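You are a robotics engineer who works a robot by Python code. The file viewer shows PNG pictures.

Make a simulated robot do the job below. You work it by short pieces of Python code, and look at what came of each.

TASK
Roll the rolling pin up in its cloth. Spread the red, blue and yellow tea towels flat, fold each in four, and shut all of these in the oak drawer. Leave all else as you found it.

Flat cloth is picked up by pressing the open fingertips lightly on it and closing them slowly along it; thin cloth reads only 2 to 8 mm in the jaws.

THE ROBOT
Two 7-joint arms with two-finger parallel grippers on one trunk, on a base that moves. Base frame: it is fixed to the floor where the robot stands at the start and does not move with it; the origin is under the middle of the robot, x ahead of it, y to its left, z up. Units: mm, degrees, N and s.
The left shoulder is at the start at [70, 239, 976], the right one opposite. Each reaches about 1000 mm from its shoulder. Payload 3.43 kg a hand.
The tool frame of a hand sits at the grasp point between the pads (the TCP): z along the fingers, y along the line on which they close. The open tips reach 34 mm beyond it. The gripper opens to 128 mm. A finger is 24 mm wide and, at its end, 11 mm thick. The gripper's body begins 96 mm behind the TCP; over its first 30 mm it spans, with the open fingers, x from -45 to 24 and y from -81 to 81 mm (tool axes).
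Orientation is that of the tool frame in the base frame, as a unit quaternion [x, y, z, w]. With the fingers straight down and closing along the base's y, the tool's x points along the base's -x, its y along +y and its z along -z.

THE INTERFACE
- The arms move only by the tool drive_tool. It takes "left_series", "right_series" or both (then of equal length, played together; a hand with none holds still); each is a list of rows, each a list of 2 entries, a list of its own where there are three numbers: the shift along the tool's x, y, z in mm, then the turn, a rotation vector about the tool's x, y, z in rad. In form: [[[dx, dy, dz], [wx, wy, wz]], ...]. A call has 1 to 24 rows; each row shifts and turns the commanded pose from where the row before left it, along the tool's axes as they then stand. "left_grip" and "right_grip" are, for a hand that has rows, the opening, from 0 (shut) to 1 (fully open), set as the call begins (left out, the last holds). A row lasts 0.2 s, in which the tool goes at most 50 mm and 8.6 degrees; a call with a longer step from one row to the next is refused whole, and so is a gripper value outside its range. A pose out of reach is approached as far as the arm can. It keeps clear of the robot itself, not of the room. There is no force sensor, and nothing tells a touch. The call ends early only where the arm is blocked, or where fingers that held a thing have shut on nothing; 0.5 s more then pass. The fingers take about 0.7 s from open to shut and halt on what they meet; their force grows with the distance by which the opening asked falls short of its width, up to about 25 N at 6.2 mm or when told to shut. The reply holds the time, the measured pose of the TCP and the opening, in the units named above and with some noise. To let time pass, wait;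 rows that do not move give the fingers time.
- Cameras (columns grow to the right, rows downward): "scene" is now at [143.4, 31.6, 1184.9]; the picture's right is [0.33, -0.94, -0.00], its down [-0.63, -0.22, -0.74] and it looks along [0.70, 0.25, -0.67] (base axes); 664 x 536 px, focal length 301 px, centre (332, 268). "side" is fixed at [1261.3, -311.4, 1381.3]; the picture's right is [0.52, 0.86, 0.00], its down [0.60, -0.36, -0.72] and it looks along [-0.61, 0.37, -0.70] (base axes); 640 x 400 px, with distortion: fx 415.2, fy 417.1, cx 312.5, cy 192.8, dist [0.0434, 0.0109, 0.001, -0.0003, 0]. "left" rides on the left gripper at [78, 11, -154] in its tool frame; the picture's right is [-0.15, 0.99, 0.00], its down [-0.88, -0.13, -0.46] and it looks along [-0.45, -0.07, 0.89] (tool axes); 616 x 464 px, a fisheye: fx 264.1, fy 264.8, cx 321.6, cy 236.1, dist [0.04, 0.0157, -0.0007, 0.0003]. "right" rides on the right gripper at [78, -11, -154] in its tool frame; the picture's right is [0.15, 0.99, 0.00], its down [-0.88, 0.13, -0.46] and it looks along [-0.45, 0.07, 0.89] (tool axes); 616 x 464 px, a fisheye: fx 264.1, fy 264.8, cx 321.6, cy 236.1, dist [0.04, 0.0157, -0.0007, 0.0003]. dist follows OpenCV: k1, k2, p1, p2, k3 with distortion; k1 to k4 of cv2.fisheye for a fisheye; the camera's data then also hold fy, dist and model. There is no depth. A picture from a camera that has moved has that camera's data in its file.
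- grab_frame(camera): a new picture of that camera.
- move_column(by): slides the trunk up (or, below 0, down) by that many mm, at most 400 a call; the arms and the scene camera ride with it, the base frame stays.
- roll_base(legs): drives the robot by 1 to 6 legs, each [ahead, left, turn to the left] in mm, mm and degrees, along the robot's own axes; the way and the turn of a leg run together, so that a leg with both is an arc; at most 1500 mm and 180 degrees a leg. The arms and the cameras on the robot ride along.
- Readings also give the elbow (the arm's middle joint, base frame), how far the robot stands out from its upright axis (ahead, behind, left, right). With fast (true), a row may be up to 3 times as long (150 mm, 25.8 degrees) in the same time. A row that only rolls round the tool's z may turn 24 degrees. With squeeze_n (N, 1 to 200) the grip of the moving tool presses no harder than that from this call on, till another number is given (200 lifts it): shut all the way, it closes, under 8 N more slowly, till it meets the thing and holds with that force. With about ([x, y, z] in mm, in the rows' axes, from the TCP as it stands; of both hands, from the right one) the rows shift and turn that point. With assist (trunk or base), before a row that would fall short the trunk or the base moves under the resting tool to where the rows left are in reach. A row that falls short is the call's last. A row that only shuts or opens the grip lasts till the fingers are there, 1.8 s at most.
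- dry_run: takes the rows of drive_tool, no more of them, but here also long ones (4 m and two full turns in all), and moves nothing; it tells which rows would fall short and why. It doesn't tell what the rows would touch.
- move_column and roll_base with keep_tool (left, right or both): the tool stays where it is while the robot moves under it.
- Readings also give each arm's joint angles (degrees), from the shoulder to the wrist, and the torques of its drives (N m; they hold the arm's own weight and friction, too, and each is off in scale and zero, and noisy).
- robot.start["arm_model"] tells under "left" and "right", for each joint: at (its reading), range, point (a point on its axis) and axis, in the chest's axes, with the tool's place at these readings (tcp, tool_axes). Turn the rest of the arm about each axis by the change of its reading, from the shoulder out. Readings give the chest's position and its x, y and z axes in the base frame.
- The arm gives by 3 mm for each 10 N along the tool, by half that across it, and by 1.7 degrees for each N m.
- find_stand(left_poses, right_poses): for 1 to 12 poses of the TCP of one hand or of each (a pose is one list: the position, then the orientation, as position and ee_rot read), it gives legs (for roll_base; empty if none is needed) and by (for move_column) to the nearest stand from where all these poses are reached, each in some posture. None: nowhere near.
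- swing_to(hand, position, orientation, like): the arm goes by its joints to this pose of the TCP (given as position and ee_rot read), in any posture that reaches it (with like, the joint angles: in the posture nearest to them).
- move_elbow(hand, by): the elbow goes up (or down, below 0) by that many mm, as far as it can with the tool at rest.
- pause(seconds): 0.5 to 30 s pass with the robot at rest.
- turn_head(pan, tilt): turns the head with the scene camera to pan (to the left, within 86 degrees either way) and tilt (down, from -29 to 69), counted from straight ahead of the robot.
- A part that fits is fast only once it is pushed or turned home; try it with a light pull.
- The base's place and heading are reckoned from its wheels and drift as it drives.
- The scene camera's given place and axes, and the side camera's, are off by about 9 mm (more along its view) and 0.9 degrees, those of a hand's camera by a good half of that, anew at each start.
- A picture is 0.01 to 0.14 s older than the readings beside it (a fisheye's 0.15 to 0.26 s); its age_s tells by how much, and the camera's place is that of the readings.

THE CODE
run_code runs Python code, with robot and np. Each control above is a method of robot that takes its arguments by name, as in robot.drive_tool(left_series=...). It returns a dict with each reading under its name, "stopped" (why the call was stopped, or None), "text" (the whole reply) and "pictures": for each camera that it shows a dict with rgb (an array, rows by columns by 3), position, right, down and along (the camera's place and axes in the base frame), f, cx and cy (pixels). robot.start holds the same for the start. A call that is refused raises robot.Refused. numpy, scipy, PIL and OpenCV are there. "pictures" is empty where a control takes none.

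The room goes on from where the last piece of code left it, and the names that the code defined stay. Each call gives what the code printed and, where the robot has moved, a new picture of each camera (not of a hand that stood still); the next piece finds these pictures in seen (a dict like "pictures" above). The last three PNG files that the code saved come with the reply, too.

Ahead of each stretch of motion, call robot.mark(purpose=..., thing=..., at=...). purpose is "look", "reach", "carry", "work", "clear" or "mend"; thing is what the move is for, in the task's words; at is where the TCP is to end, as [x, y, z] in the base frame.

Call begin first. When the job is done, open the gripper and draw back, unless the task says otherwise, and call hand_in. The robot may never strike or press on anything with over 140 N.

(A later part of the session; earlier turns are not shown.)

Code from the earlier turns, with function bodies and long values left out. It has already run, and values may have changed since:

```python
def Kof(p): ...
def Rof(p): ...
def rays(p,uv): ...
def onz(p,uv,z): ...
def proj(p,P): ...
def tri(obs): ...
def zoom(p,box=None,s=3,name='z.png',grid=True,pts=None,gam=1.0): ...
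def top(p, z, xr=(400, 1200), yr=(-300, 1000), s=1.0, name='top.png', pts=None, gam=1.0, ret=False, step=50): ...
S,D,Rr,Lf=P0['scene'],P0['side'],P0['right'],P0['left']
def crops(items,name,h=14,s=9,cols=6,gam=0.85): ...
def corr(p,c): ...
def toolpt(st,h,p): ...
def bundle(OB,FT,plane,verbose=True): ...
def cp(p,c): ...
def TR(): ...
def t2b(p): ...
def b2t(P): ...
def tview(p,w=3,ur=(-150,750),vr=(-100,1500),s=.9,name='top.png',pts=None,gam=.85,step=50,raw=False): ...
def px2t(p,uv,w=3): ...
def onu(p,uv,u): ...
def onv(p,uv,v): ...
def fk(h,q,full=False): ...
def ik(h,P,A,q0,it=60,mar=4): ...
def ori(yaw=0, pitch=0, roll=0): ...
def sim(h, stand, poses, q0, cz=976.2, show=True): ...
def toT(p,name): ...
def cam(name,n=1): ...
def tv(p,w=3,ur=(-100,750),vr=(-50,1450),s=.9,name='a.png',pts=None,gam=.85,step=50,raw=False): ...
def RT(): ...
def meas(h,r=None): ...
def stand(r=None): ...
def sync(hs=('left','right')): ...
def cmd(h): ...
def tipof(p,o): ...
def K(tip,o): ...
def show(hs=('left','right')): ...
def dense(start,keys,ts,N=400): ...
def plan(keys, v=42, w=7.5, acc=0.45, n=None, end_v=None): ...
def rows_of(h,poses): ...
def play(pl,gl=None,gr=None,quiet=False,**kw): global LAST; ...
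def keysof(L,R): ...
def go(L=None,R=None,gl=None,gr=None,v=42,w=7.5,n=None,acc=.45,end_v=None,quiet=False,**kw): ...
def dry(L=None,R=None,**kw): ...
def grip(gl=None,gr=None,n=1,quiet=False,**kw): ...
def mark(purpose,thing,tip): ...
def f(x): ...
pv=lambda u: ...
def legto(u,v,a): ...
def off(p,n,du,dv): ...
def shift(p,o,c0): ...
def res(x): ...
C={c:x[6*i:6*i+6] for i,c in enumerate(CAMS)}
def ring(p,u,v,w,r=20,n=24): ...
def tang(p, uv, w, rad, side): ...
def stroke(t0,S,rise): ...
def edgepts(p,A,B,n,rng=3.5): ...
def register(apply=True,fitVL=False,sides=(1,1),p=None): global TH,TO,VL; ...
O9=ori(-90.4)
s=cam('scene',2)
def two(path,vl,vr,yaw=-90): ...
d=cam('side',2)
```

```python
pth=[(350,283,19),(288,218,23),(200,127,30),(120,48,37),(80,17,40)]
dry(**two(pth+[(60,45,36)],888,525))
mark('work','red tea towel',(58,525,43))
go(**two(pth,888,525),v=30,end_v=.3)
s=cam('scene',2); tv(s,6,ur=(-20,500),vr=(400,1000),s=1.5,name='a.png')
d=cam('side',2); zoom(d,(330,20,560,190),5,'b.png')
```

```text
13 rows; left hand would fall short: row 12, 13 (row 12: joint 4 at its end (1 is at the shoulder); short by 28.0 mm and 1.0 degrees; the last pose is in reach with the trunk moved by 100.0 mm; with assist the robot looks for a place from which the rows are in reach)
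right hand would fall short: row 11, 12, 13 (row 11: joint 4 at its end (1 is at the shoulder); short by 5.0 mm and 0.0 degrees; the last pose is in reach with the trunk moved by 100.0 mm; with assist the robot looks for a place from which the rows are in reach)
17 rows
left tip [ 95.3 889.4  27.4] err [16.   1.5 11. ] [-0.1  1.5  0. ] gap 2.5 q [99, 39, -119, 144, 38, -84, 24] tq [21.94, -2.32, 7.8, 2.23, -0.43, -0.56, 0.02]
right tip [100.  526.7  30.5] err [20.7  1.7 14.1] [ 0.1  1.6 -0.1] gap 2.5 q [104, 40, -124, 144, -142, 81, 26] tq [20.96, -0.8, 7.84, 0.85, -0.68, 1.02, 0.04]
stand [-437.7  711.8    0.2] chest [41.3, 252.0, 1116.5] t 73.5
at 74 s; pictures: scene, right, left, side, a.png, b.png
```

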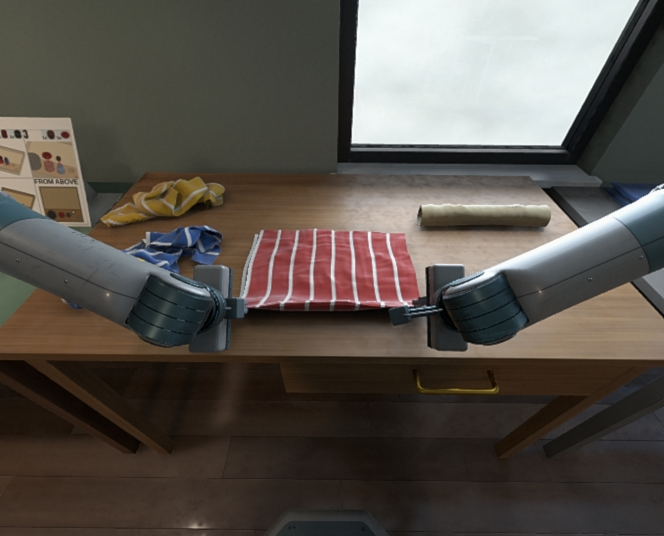

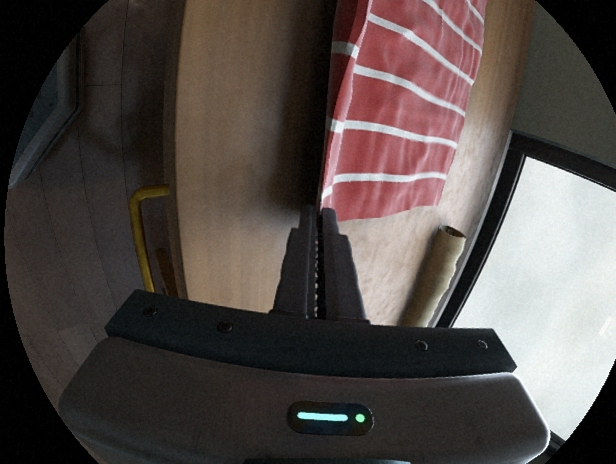

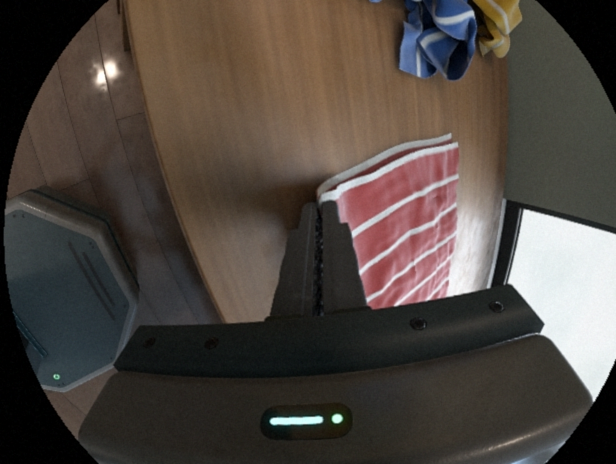

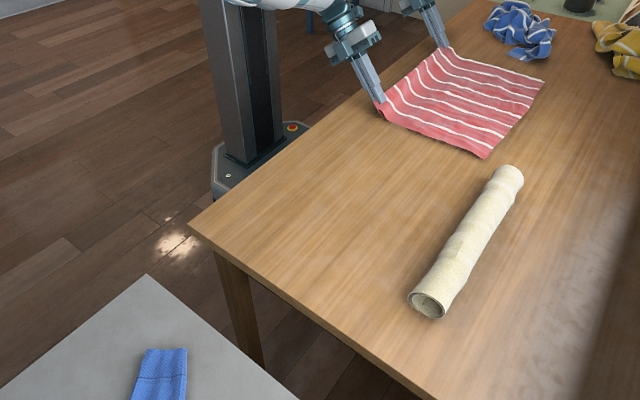

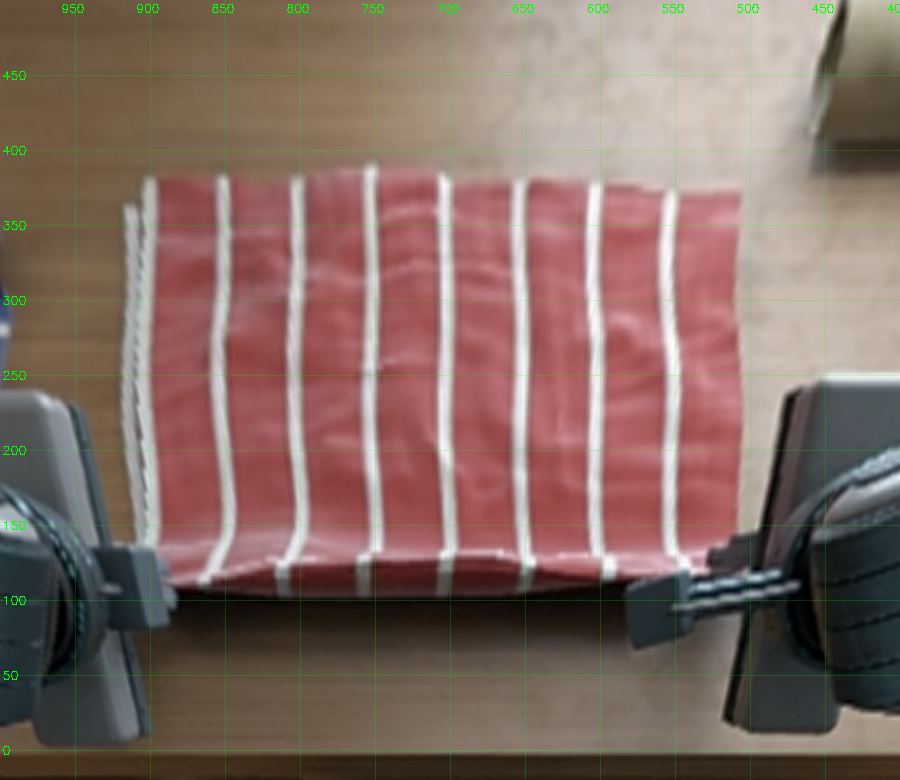

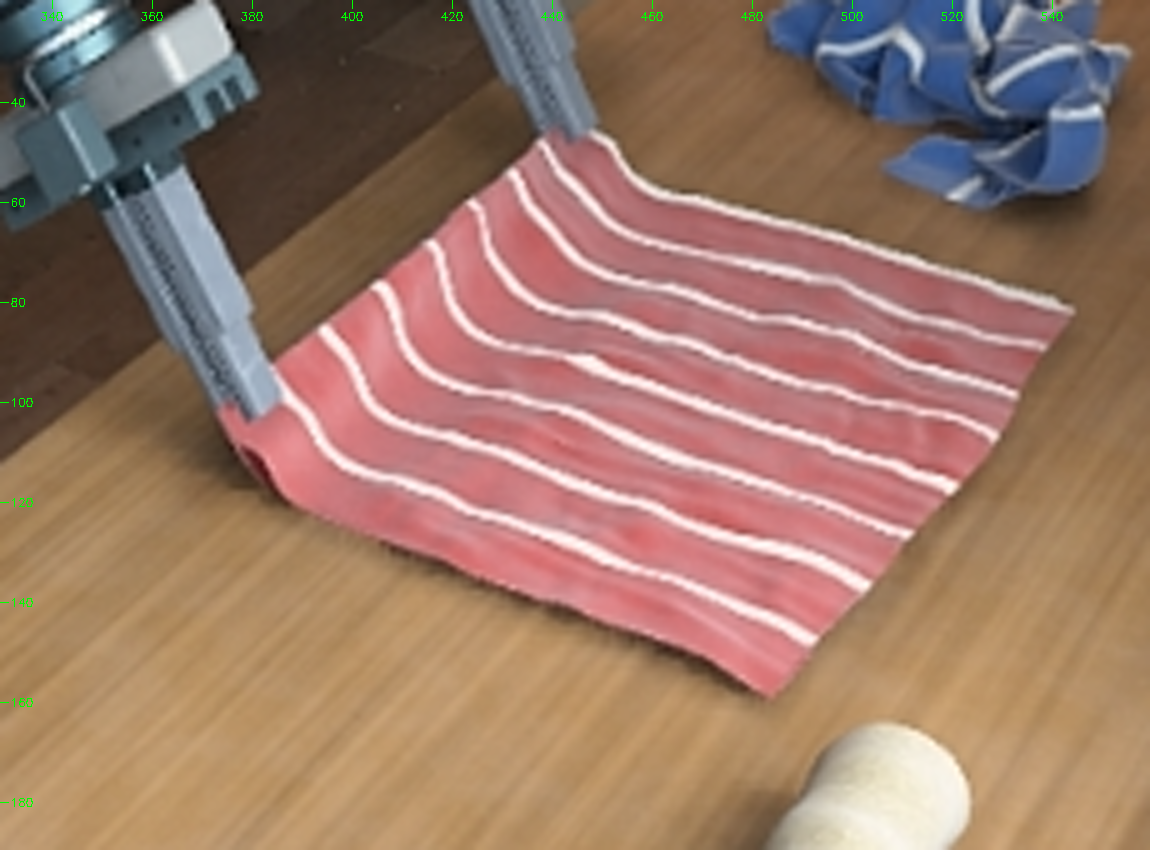

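```python
def ok(L=None,R=None,**kw):
    pl=plan(keysof(L,R),**{k:v for k,v in kw.items() if k in('v','w','acc','n','end_v')}); n=len(next(iter(pl.values()))); idx=sorted(set(np.linspace(0,n-1,min(n,24)).round().astype(int)))
    r=robot.dry_run(**{h+'_series':rows_of(h,[pl[h][i] for i in idx]) for h in pl})
    good='fall short' not in r['text']
    if not good: print(n,'rows;',r['text'])
    return good
def gos(L=None,R=None,**kw):
    if not ok(L,R,**kw): raise RuntimeError('not in reach; nothing moved')
    go(L,R,**kw)
sync()
gos(**two([(88,16,33)],888,525),v=8,w=3)
```

```text
4 rows
left tip [ 88.8 888.   16. ] err [ 0.5 -0.  -0.2] [ 0.2 -0.6 -0.1] gap 2.5 q [100, 39, -118, 142, 43, -81, 22] tq [22.94, -1.46, 7.82, 2.08, -0.36, -0.59, 0.04]
right tip [ 88.1 524.9  16.3] err [ 0.  -0.   0.2] [-0.2 -0.3  0.1] gap 2.5 q [104, 40, -124, 143, -137, 78, 23] tq [21.54, -1.32, 7.63, 0.13, -0.51, 0.89, 0.04]
stand [-437.7  711.8    0.2] chest [41.4, 252.0, 1116.5] t 74.8
at 75 s; pictures: scene, right, left, side
```

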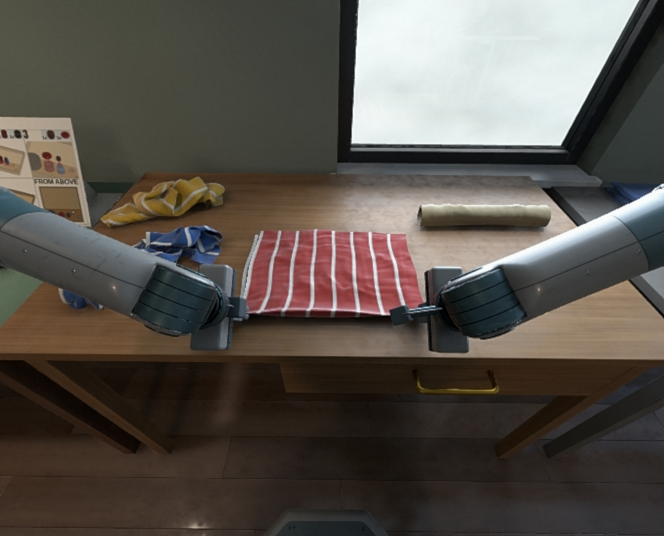

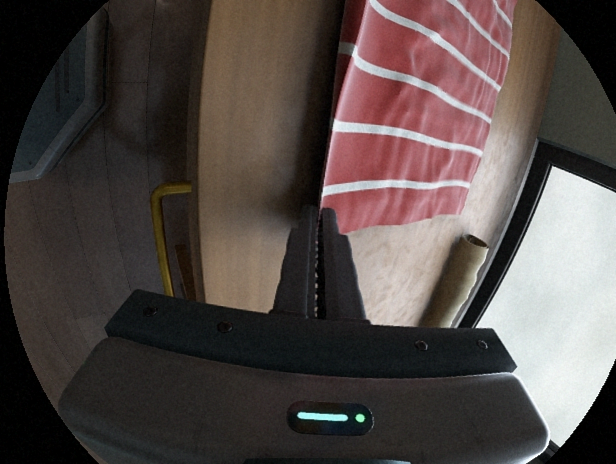

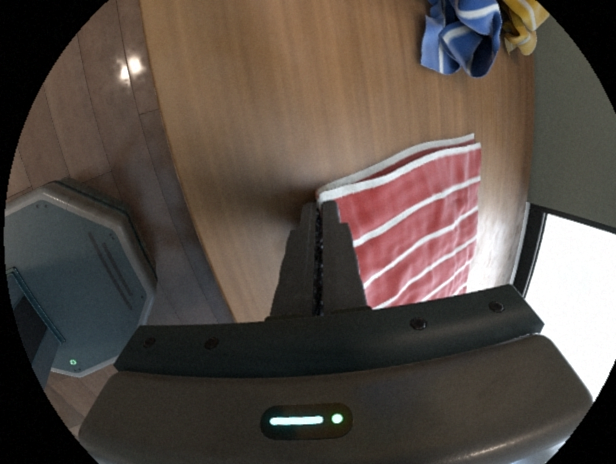

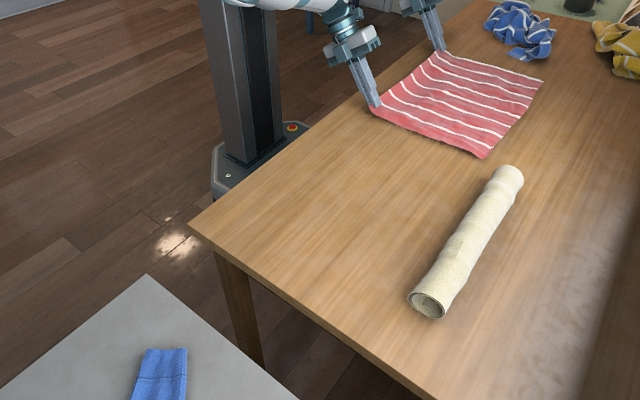

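```python
mark('clear','red tea towel',(60,500,110))
grip(gl=20,gr=20,quiet=True,squeeze_n=200)
gos(L=[K((73,892,38),ori(-90,0,28)),K((72,905,80),ori(-90,0,16))],R=[K((73,521,38),ori(-90,0,28)),K((85,495,80),ori(-90,0,18))],v=30)
s=cam('scene',3); tv(s,6,ur=(-20,560),vr=(50,1000),s=1.4,name='a.png')
d=cam('side',2); zoom(d,(330,20,560,330),4,'b.png')
print(onv(corr(D,C['side']),[(426,305.5)],97))
print([(tang(s,(x,y0),28,27.5,1),tang(s,(x,y1),28,27.5,-1)) for x,y0,y1 in[(440,225.5,204.5),(485,226,205),(530,227,205)]])
```

```text
5 rows
left tip [ 71.6 905.2  79.8] err [-0.6  0.1 -0.2] [ 0.2 -0.4  0.2] gap 19.6 q [113, 43, -114, 135, 79, -73, 2] tq [22.31, -4.65, 8.84, -0.29, -0.23, 0.01, 0.04]
right tip [ 84.7 494.4  80.2] err [-0.5 -0.5  0.1] [-0.2 -0.4  0.2] gap 19.6 q [118, 46, -121, 135, -103, 69, 0] tq [20.43, -4.11, 8.78, -1.21, -0.56, 0.41, 0.07]
stand [-437.7  711.8    0.2] chest [41.3, 251.9, 1116.3] t 77.1
[[429.1  97.   25.9]]
[(np.float64(423.33645112023015), np.float64(429.64904226860943)), (np.float64(422.8638571120052), np.float64(429.087363743116)), (np.float64(420.03900335536224), np.float64(431.08536164488504))]
at 77 s; pictures: scene, right, left, side, a.png, b.png
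```

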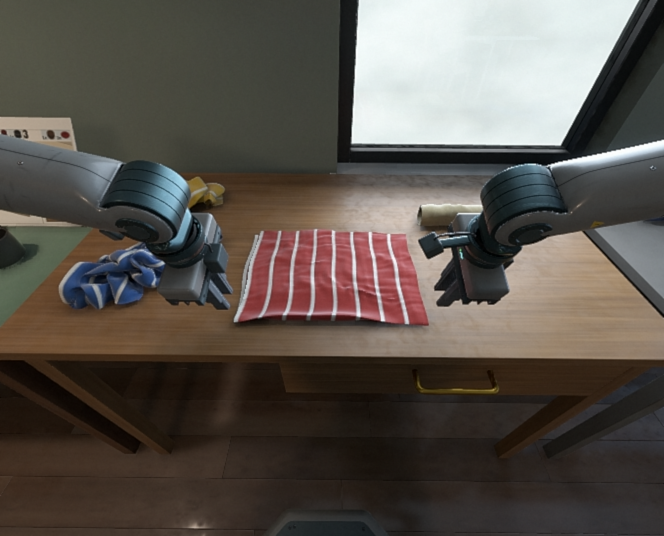

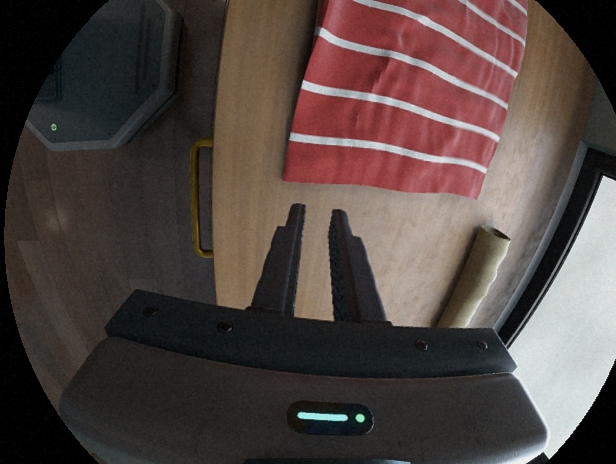

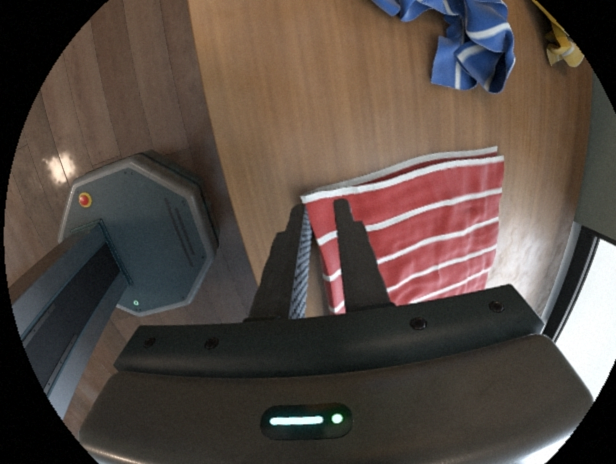

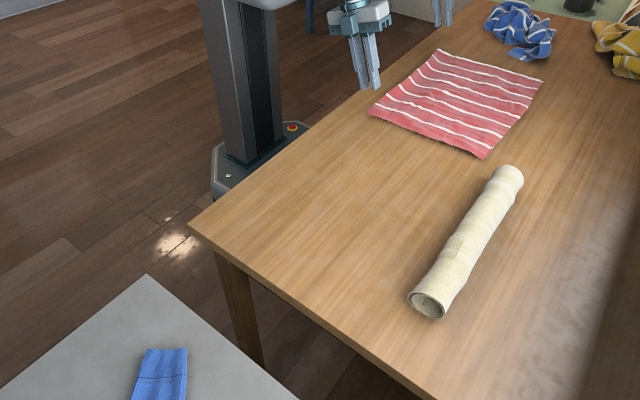

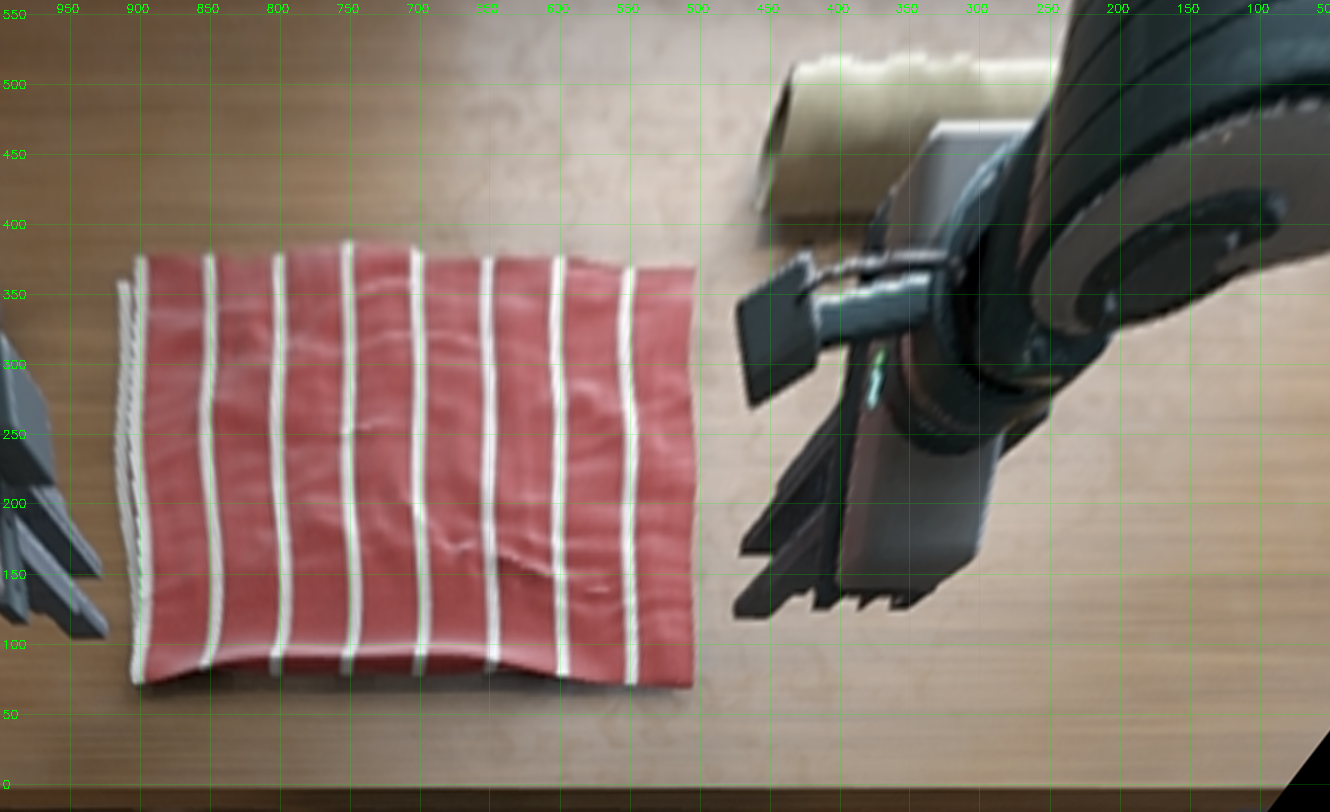

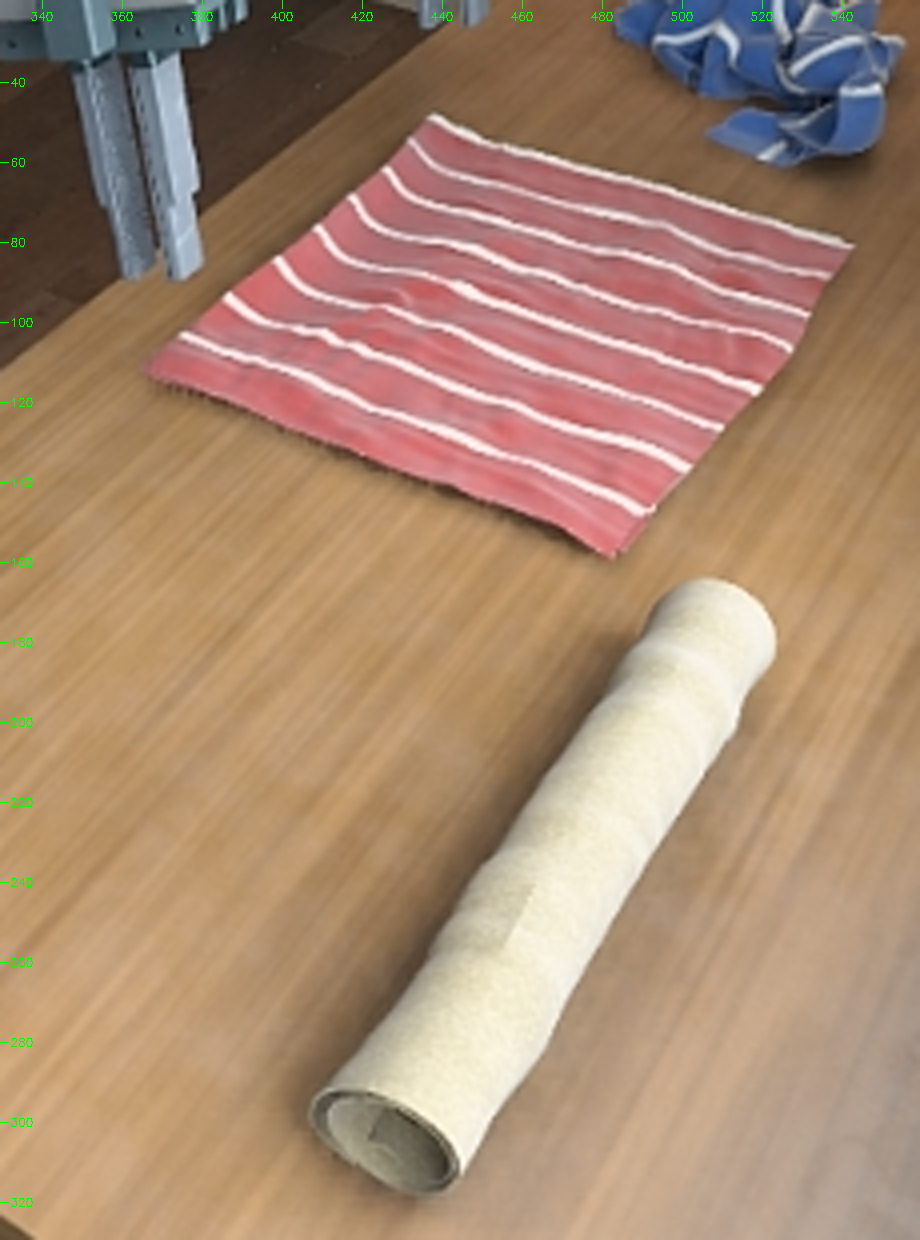

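```python
OT=ori(-90,0,18); zc=OT.apply([0,0,1]); ctr=np.array([427,279,27.])
mark('reach','rolled-up rolling pin',ctr-26*zc)
gos(R=[K((250,380,115),OT),K(ctr-62*zc,OT),K(ctr+9*zc,OT)],gr=76,end_v=.25)
grip(gr=0,squeeze_n=25)
```

```text
14 rows
right tip [431.  278.2  20.7] err [ 1.1 -0.7  2.3] [-0.2 -0.2  0.3] gap 76.2 q [94, 33, -113, 43, -76, 61, -81] tq [31.82, -0.25, 6.93, -2.79, -0.31, -0.1, 0.04]
stand [-437.8  711.8    0.2] chest [42.4, 252.1, 1116.8] t 80.4
1 rows
right tip [430.9 278.5  21.8] err [ 0.9 -0.4  3.3] [-0.2 -0.4  0.3] gap 47.3 q [94, 34, -113, 44, -76, 61, -81] tq [30.68, 0.49, 6.58, -2.54, -0.25, 0.42, -0.02]
stand [-437.6  711.8    0.2] chest [42.2, 252.1, 1116.8] t 81.3
at 81 s; pictures: scene, right, side
```

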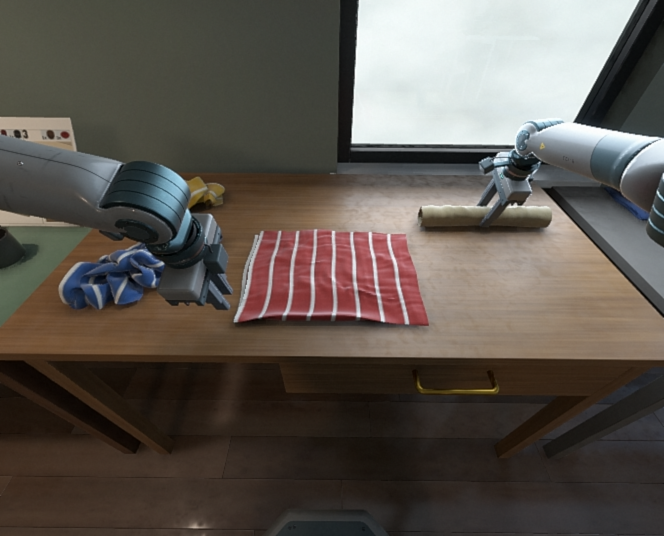

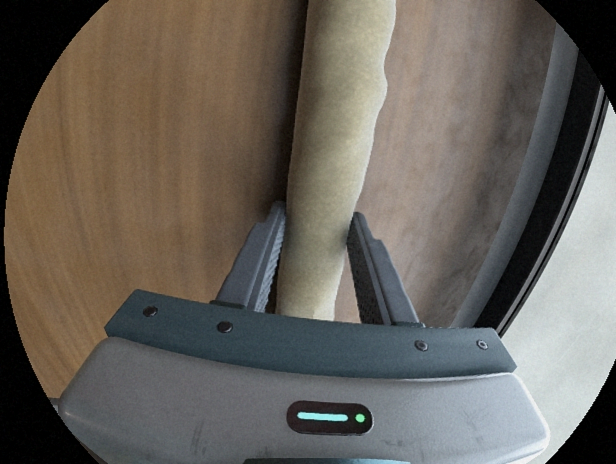

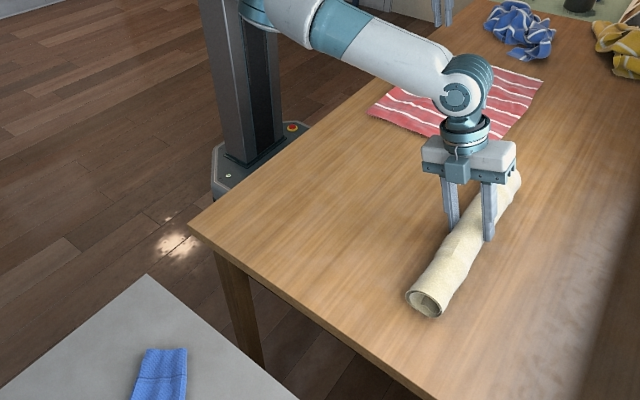

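```python
mark('carry','rolled-up rolling pin',(130,380,170))
gos(R=[K((424,279,48),OT)],v=14)
d=cam('side',2); zoom(d,(380,140,560,330),5,'b.png'); s=cam('scene',2); zoom(s,(400,150,580,250),6,'a.png',gam=.7)
```

```text
4 rows
right tip [424.9 278.7  50.1] err [ 0.8 -0.3  2.1] [-0.2 -0.2  0.3] gap 47.3 q [98, 35, -113, 47, -76, 63, -80] tq [35.2, -0.69, 9.16, -3.56, -0.16, -0.26, -0.01]
stand [-437.8  711.8    0.2] chest [42.6, 251.9, 1116.8] t 82.5
at 83 s; pictures: scene, right, side, b.png, a.png
```

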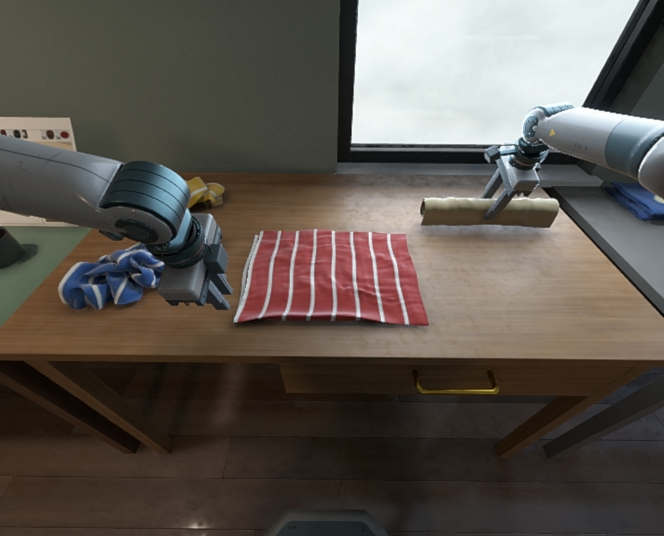

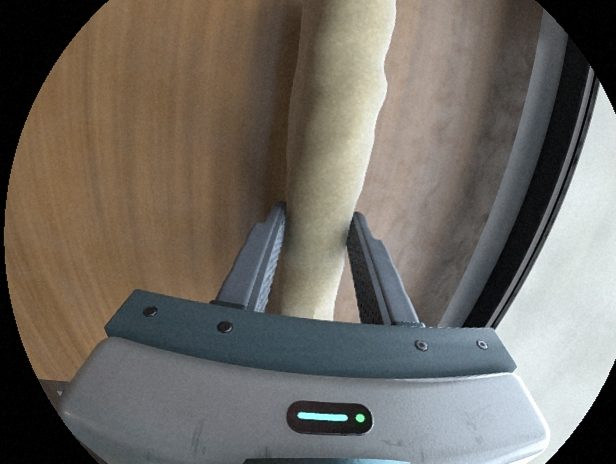

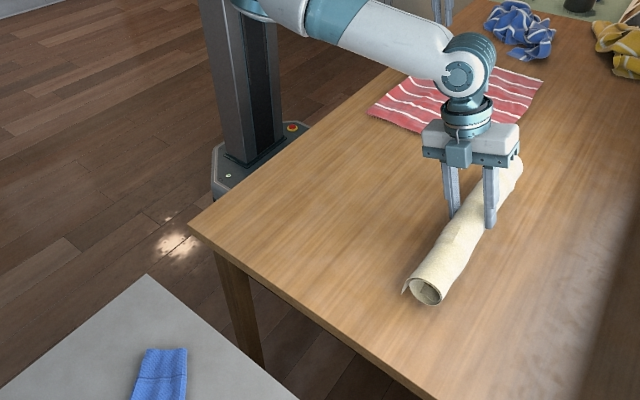

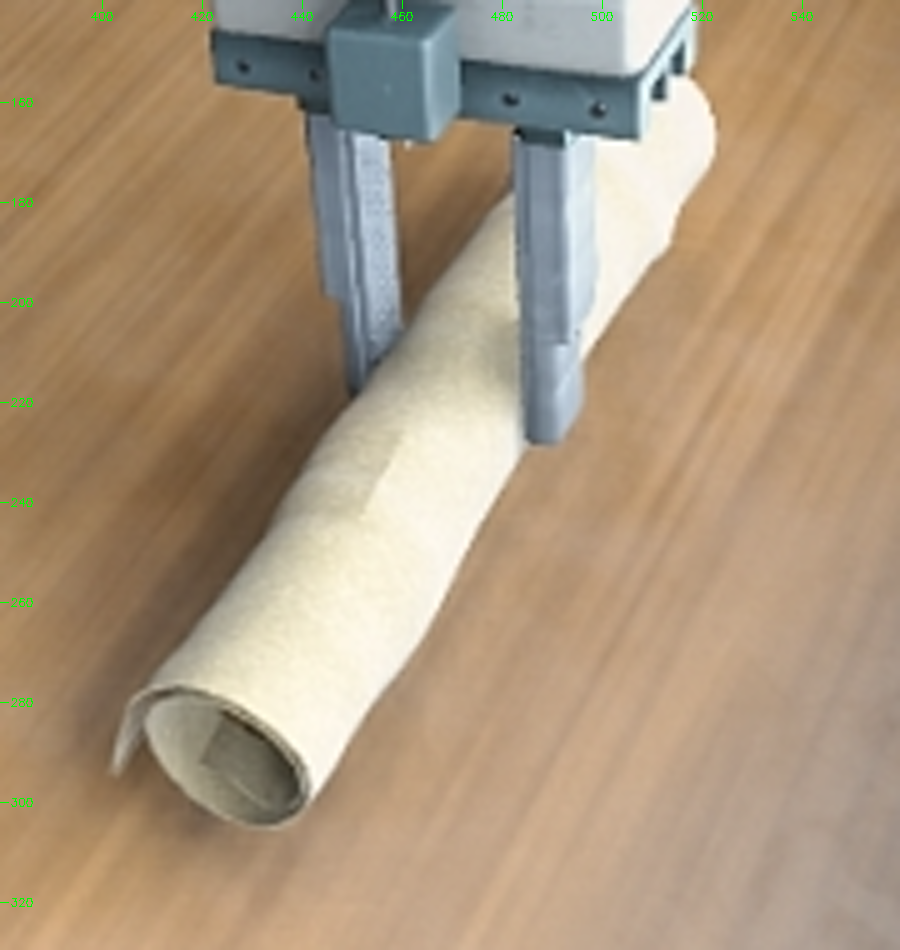

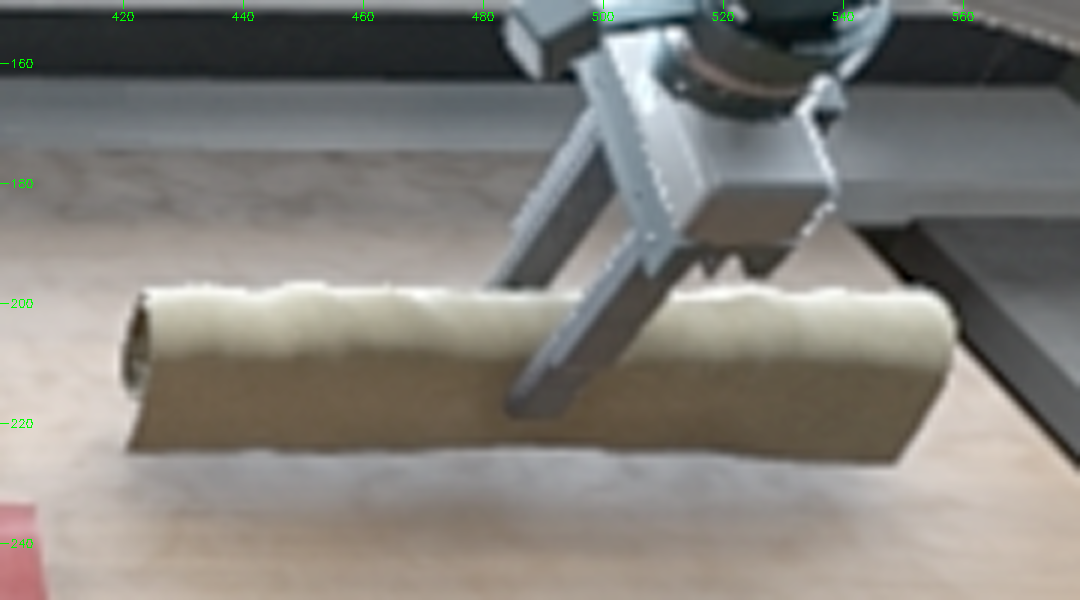

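```python
gos(R=[K((420,300,85),OT),K((410,420,105),OT)],v=30)
mark('reach','oak drawer handle',(-270,693,110))
LAST=robot.roll_base(legs=[legto(-790,500,0)]); sync(); show()
register(sides=(1,0))
s=cam('scene',3); l=cam('left',2)
hp=[(-26.3,523.9,-86.5),(-27.3,364,-85.9)]
zoom(s,(250,200,480,340),5,'a.png',pts=proj(s,hp),gam=.6)
zoom(l,None,2,'b.png',pts=proj(l,hp),gam=.7)
```

```text
7 rows
right tip [409.8 420.3 106.6] err [-0.3  0.3  1.6] [-0.2 -0.2  0.2] gap 47.3 q [106, 29, -117, 62, -78, 64, -59] tq [34.35, -1.26, 9.95, -3.51, -0.53, -0.36, 0.02]
stand [-437.7  711.8    0.2] chest [42.7, 252.3, 1116.3] t 85.0
left tip [-274.7  688.    79.6] err [0. 0. 0.] [0. 0. 0.] gap 19.6 q [113, 43, -114, 135, 79, -73, 2] tq [21.75, -3.65, 8.73, 0.07, -0.36, -0.11, 0.07]
right tip [ 62.3 202.8 106.6] err [0. 0. 0.] [0. 0. 0.] gap 47.3 q [106, 29, -117, 62, -78, 64, -59] tq [34.93, -1.39, 10.09, -4.06, -0.52, -0.38, -0.02]
stand [-785.6  496.3   -0.1] chest [-201.0, -76.1, 1116.3] t 100.2
reg du,dv,dth,dVL [0.38, 0.36, -0.03, 0.0] n 55 19 0 inl 44 8 0
at 100 s; pictures: scene, right, left, side, a.png, b.png
```

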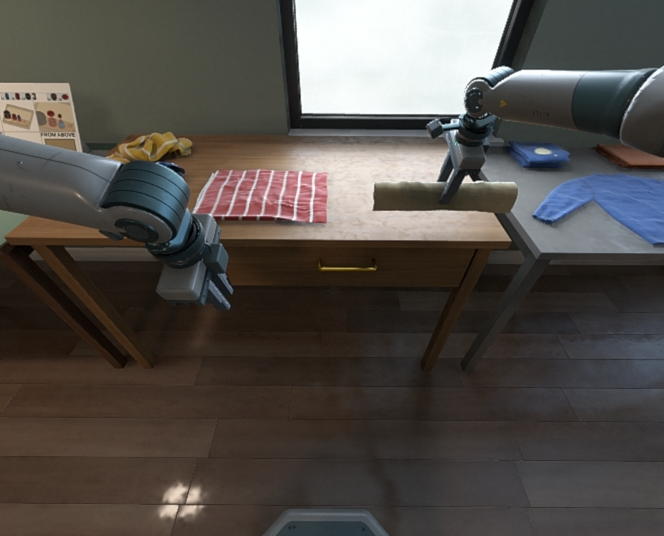

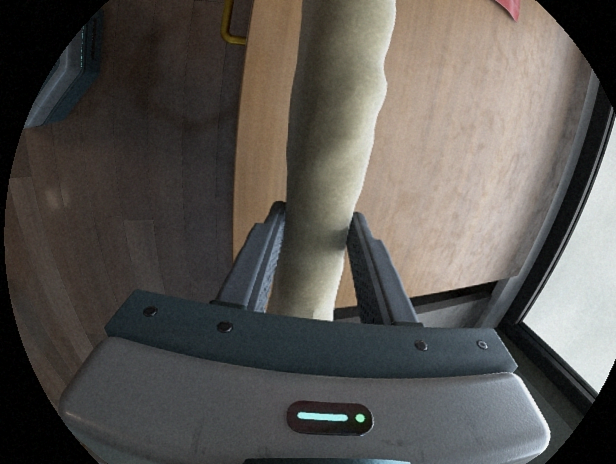

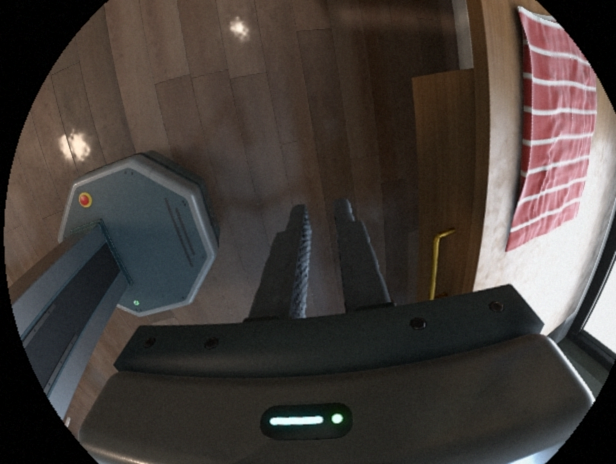

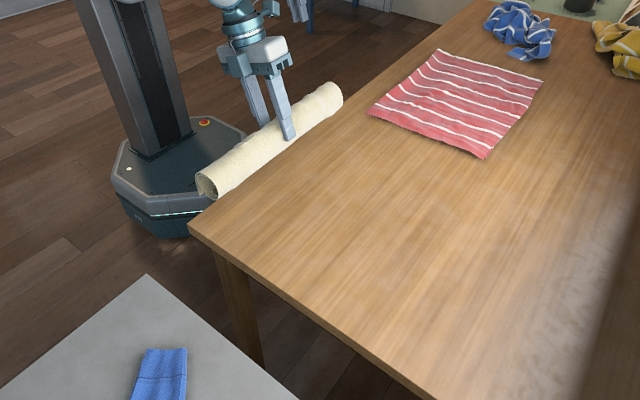

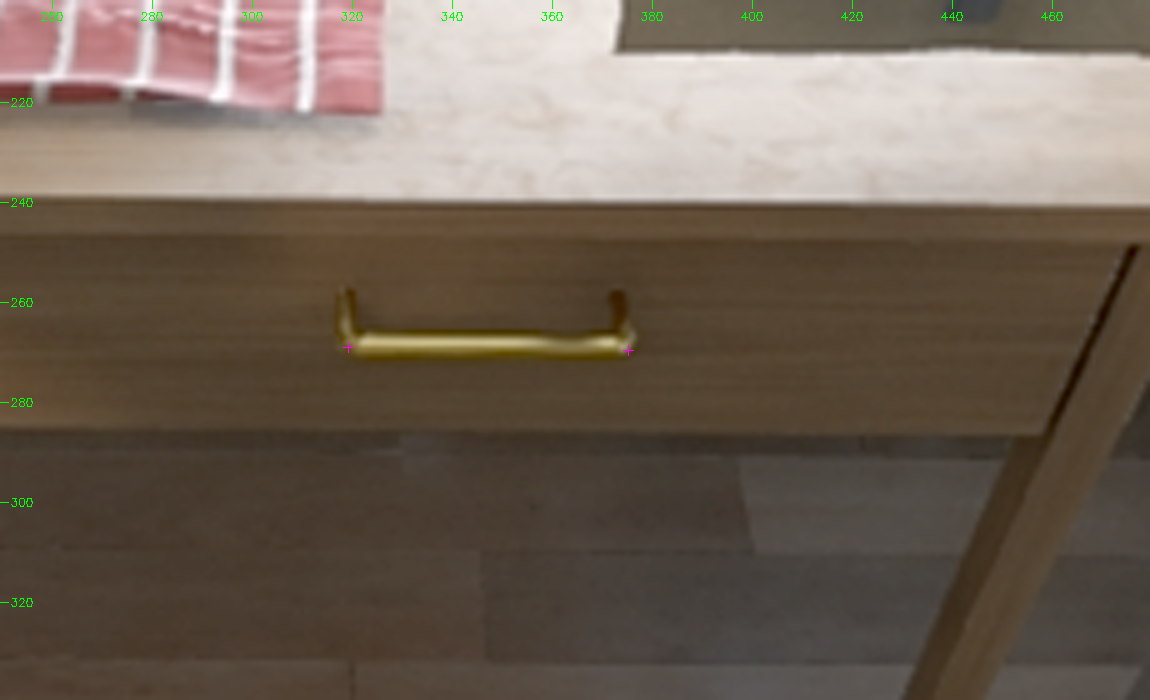

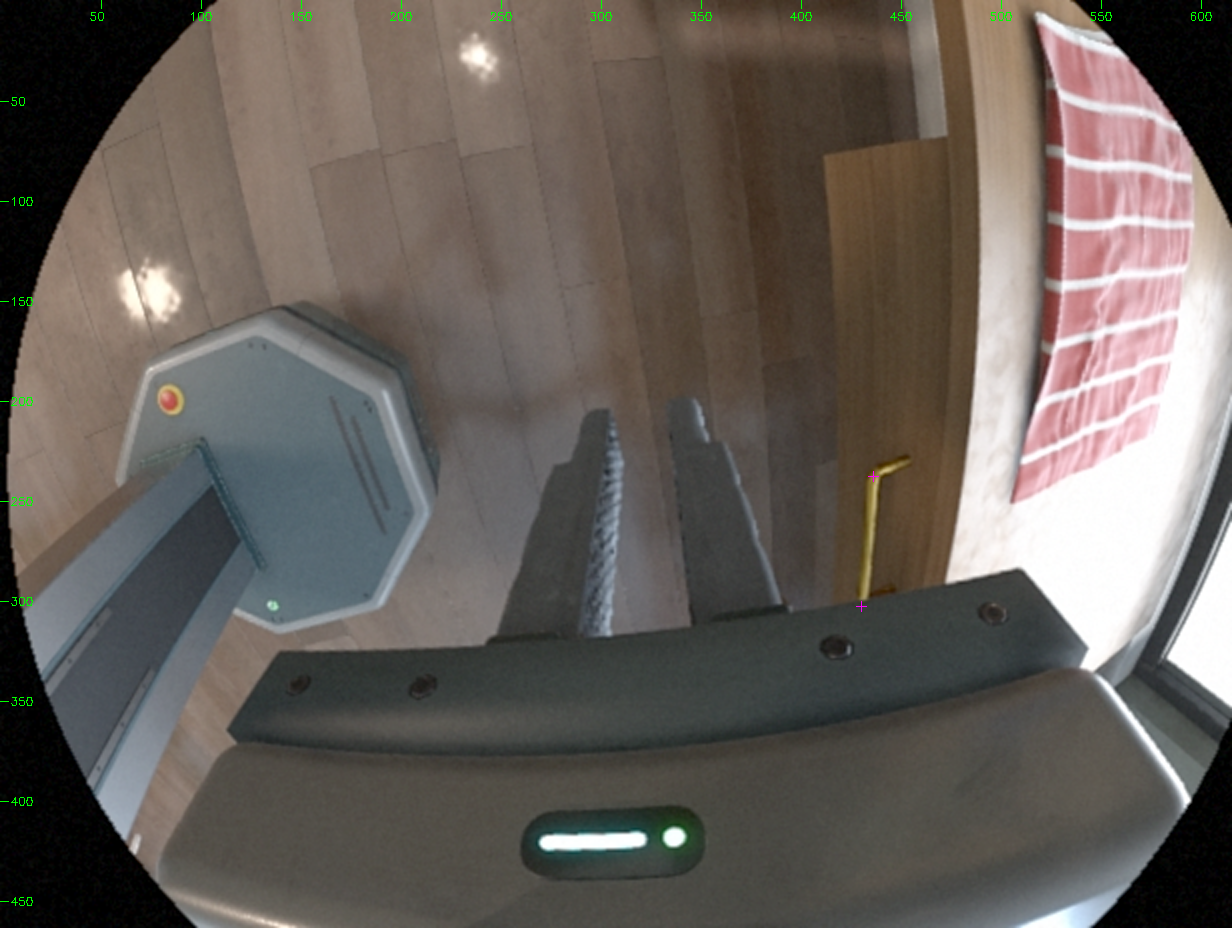

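```python
OH=ori(-90,0,30); zh=OH.apply([0,0,1]); bar=np.array([-26.8,455,-86.2])
mark('reach','oak drawer handle',bar-18*zh)
gos(L=[K((-150,560,40),ori(-90,0,25)),K(bar-50*zh,OH),K(bar+16*zh,OH)],gl=36,end_v=.25)
l=cam('left',2); zoom(l,(200,100,450,330),4,'b.png',gam=.7)
```

```text
13 rows
left tip [ -18.8  454.1 -100.3] err [-0.1 -0.8 -0.3] [ 0.1 -0.  -0.4] gap 35.6 q [87, 3, -116, 75, 60, -58, -2] tq [30.12, -1.01, 9.18, 0.09, -0.42, 0.02, 0.11]
stand [-785.2  497.2   -0.1] chest [-199.6, -77.0, 1119.5] t 103.6
at 104 s; pictures: scene, left, side, b.png
```

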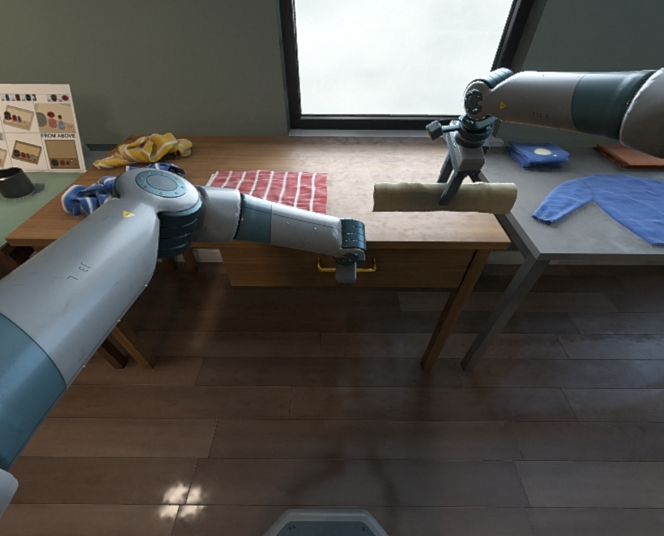

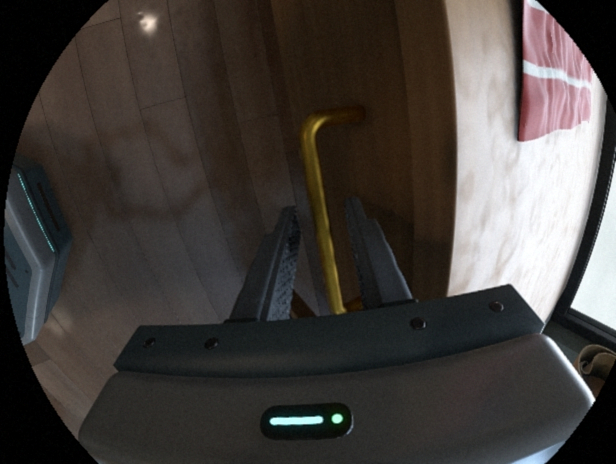

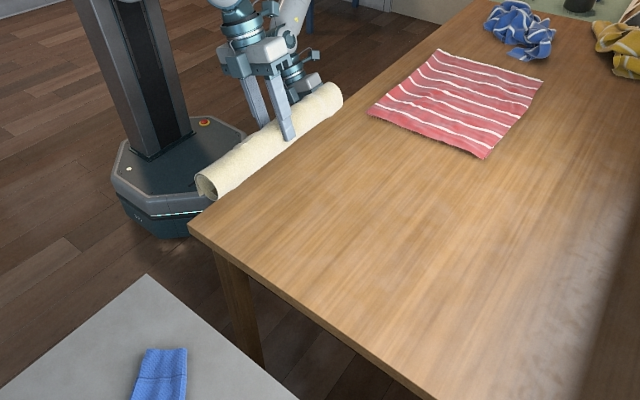

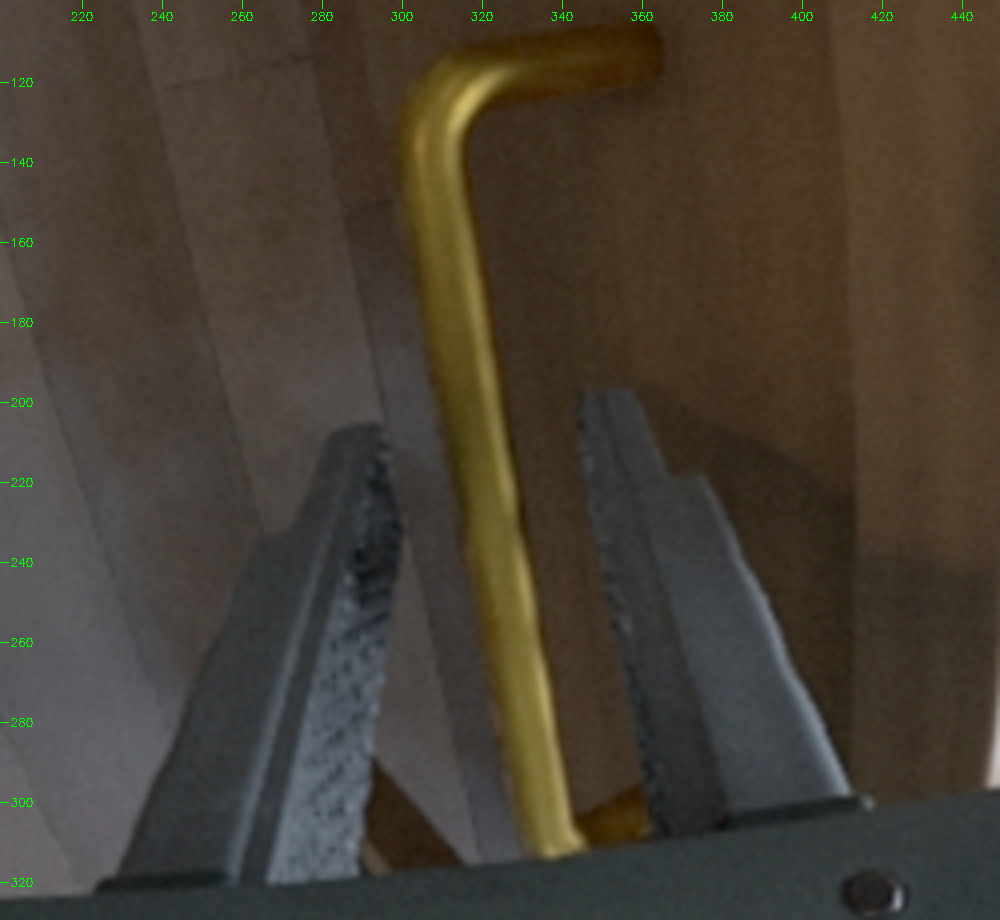

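```python
grip(gl=0,squeeze_n=200)
def hk(dd): return K(bar+16*zh+[-dd,0,0],OH)
mark('work','oak drawer',hk(220)[0])
gos(L=[hk(220)],v=22,acc=.3)
s=cam('scene',3); zoom(s,(150,200,560,400),3,'a.png',gam=.6)
```

```text
1 rows
left tip [-18.1 454.9 -99.5] err [ 0.7 -0.   0.5] [-0.1 -0.   0. ] gap 11.8 q [87, 3, -116, 75, 60, -58, -2] tq [28.87, -1.46, 8.65, 0.69, -0.29, -0.39, -0.21]
stand [-785.2  497.2   -0.1] chest [-199.4, -77.0, 1119.5] t 104.2
13 rows
left tip [-231.3  454.6  -99.2] err [ 7.  -0.2  0.5] [-0.4 -1.   0.2] gap 11.8 q [88, 5, -118, 114, 46, -80, 32] tq [17.88, -4.3, 5.84, 9.85, 3.25, 0.72, -0.25]
stand [-785.2  497.2   -0.1] chest [-198.4, -77.0, 1116.4] t 107.2
at 107 s; pictures: scene, left, side, a.png
```

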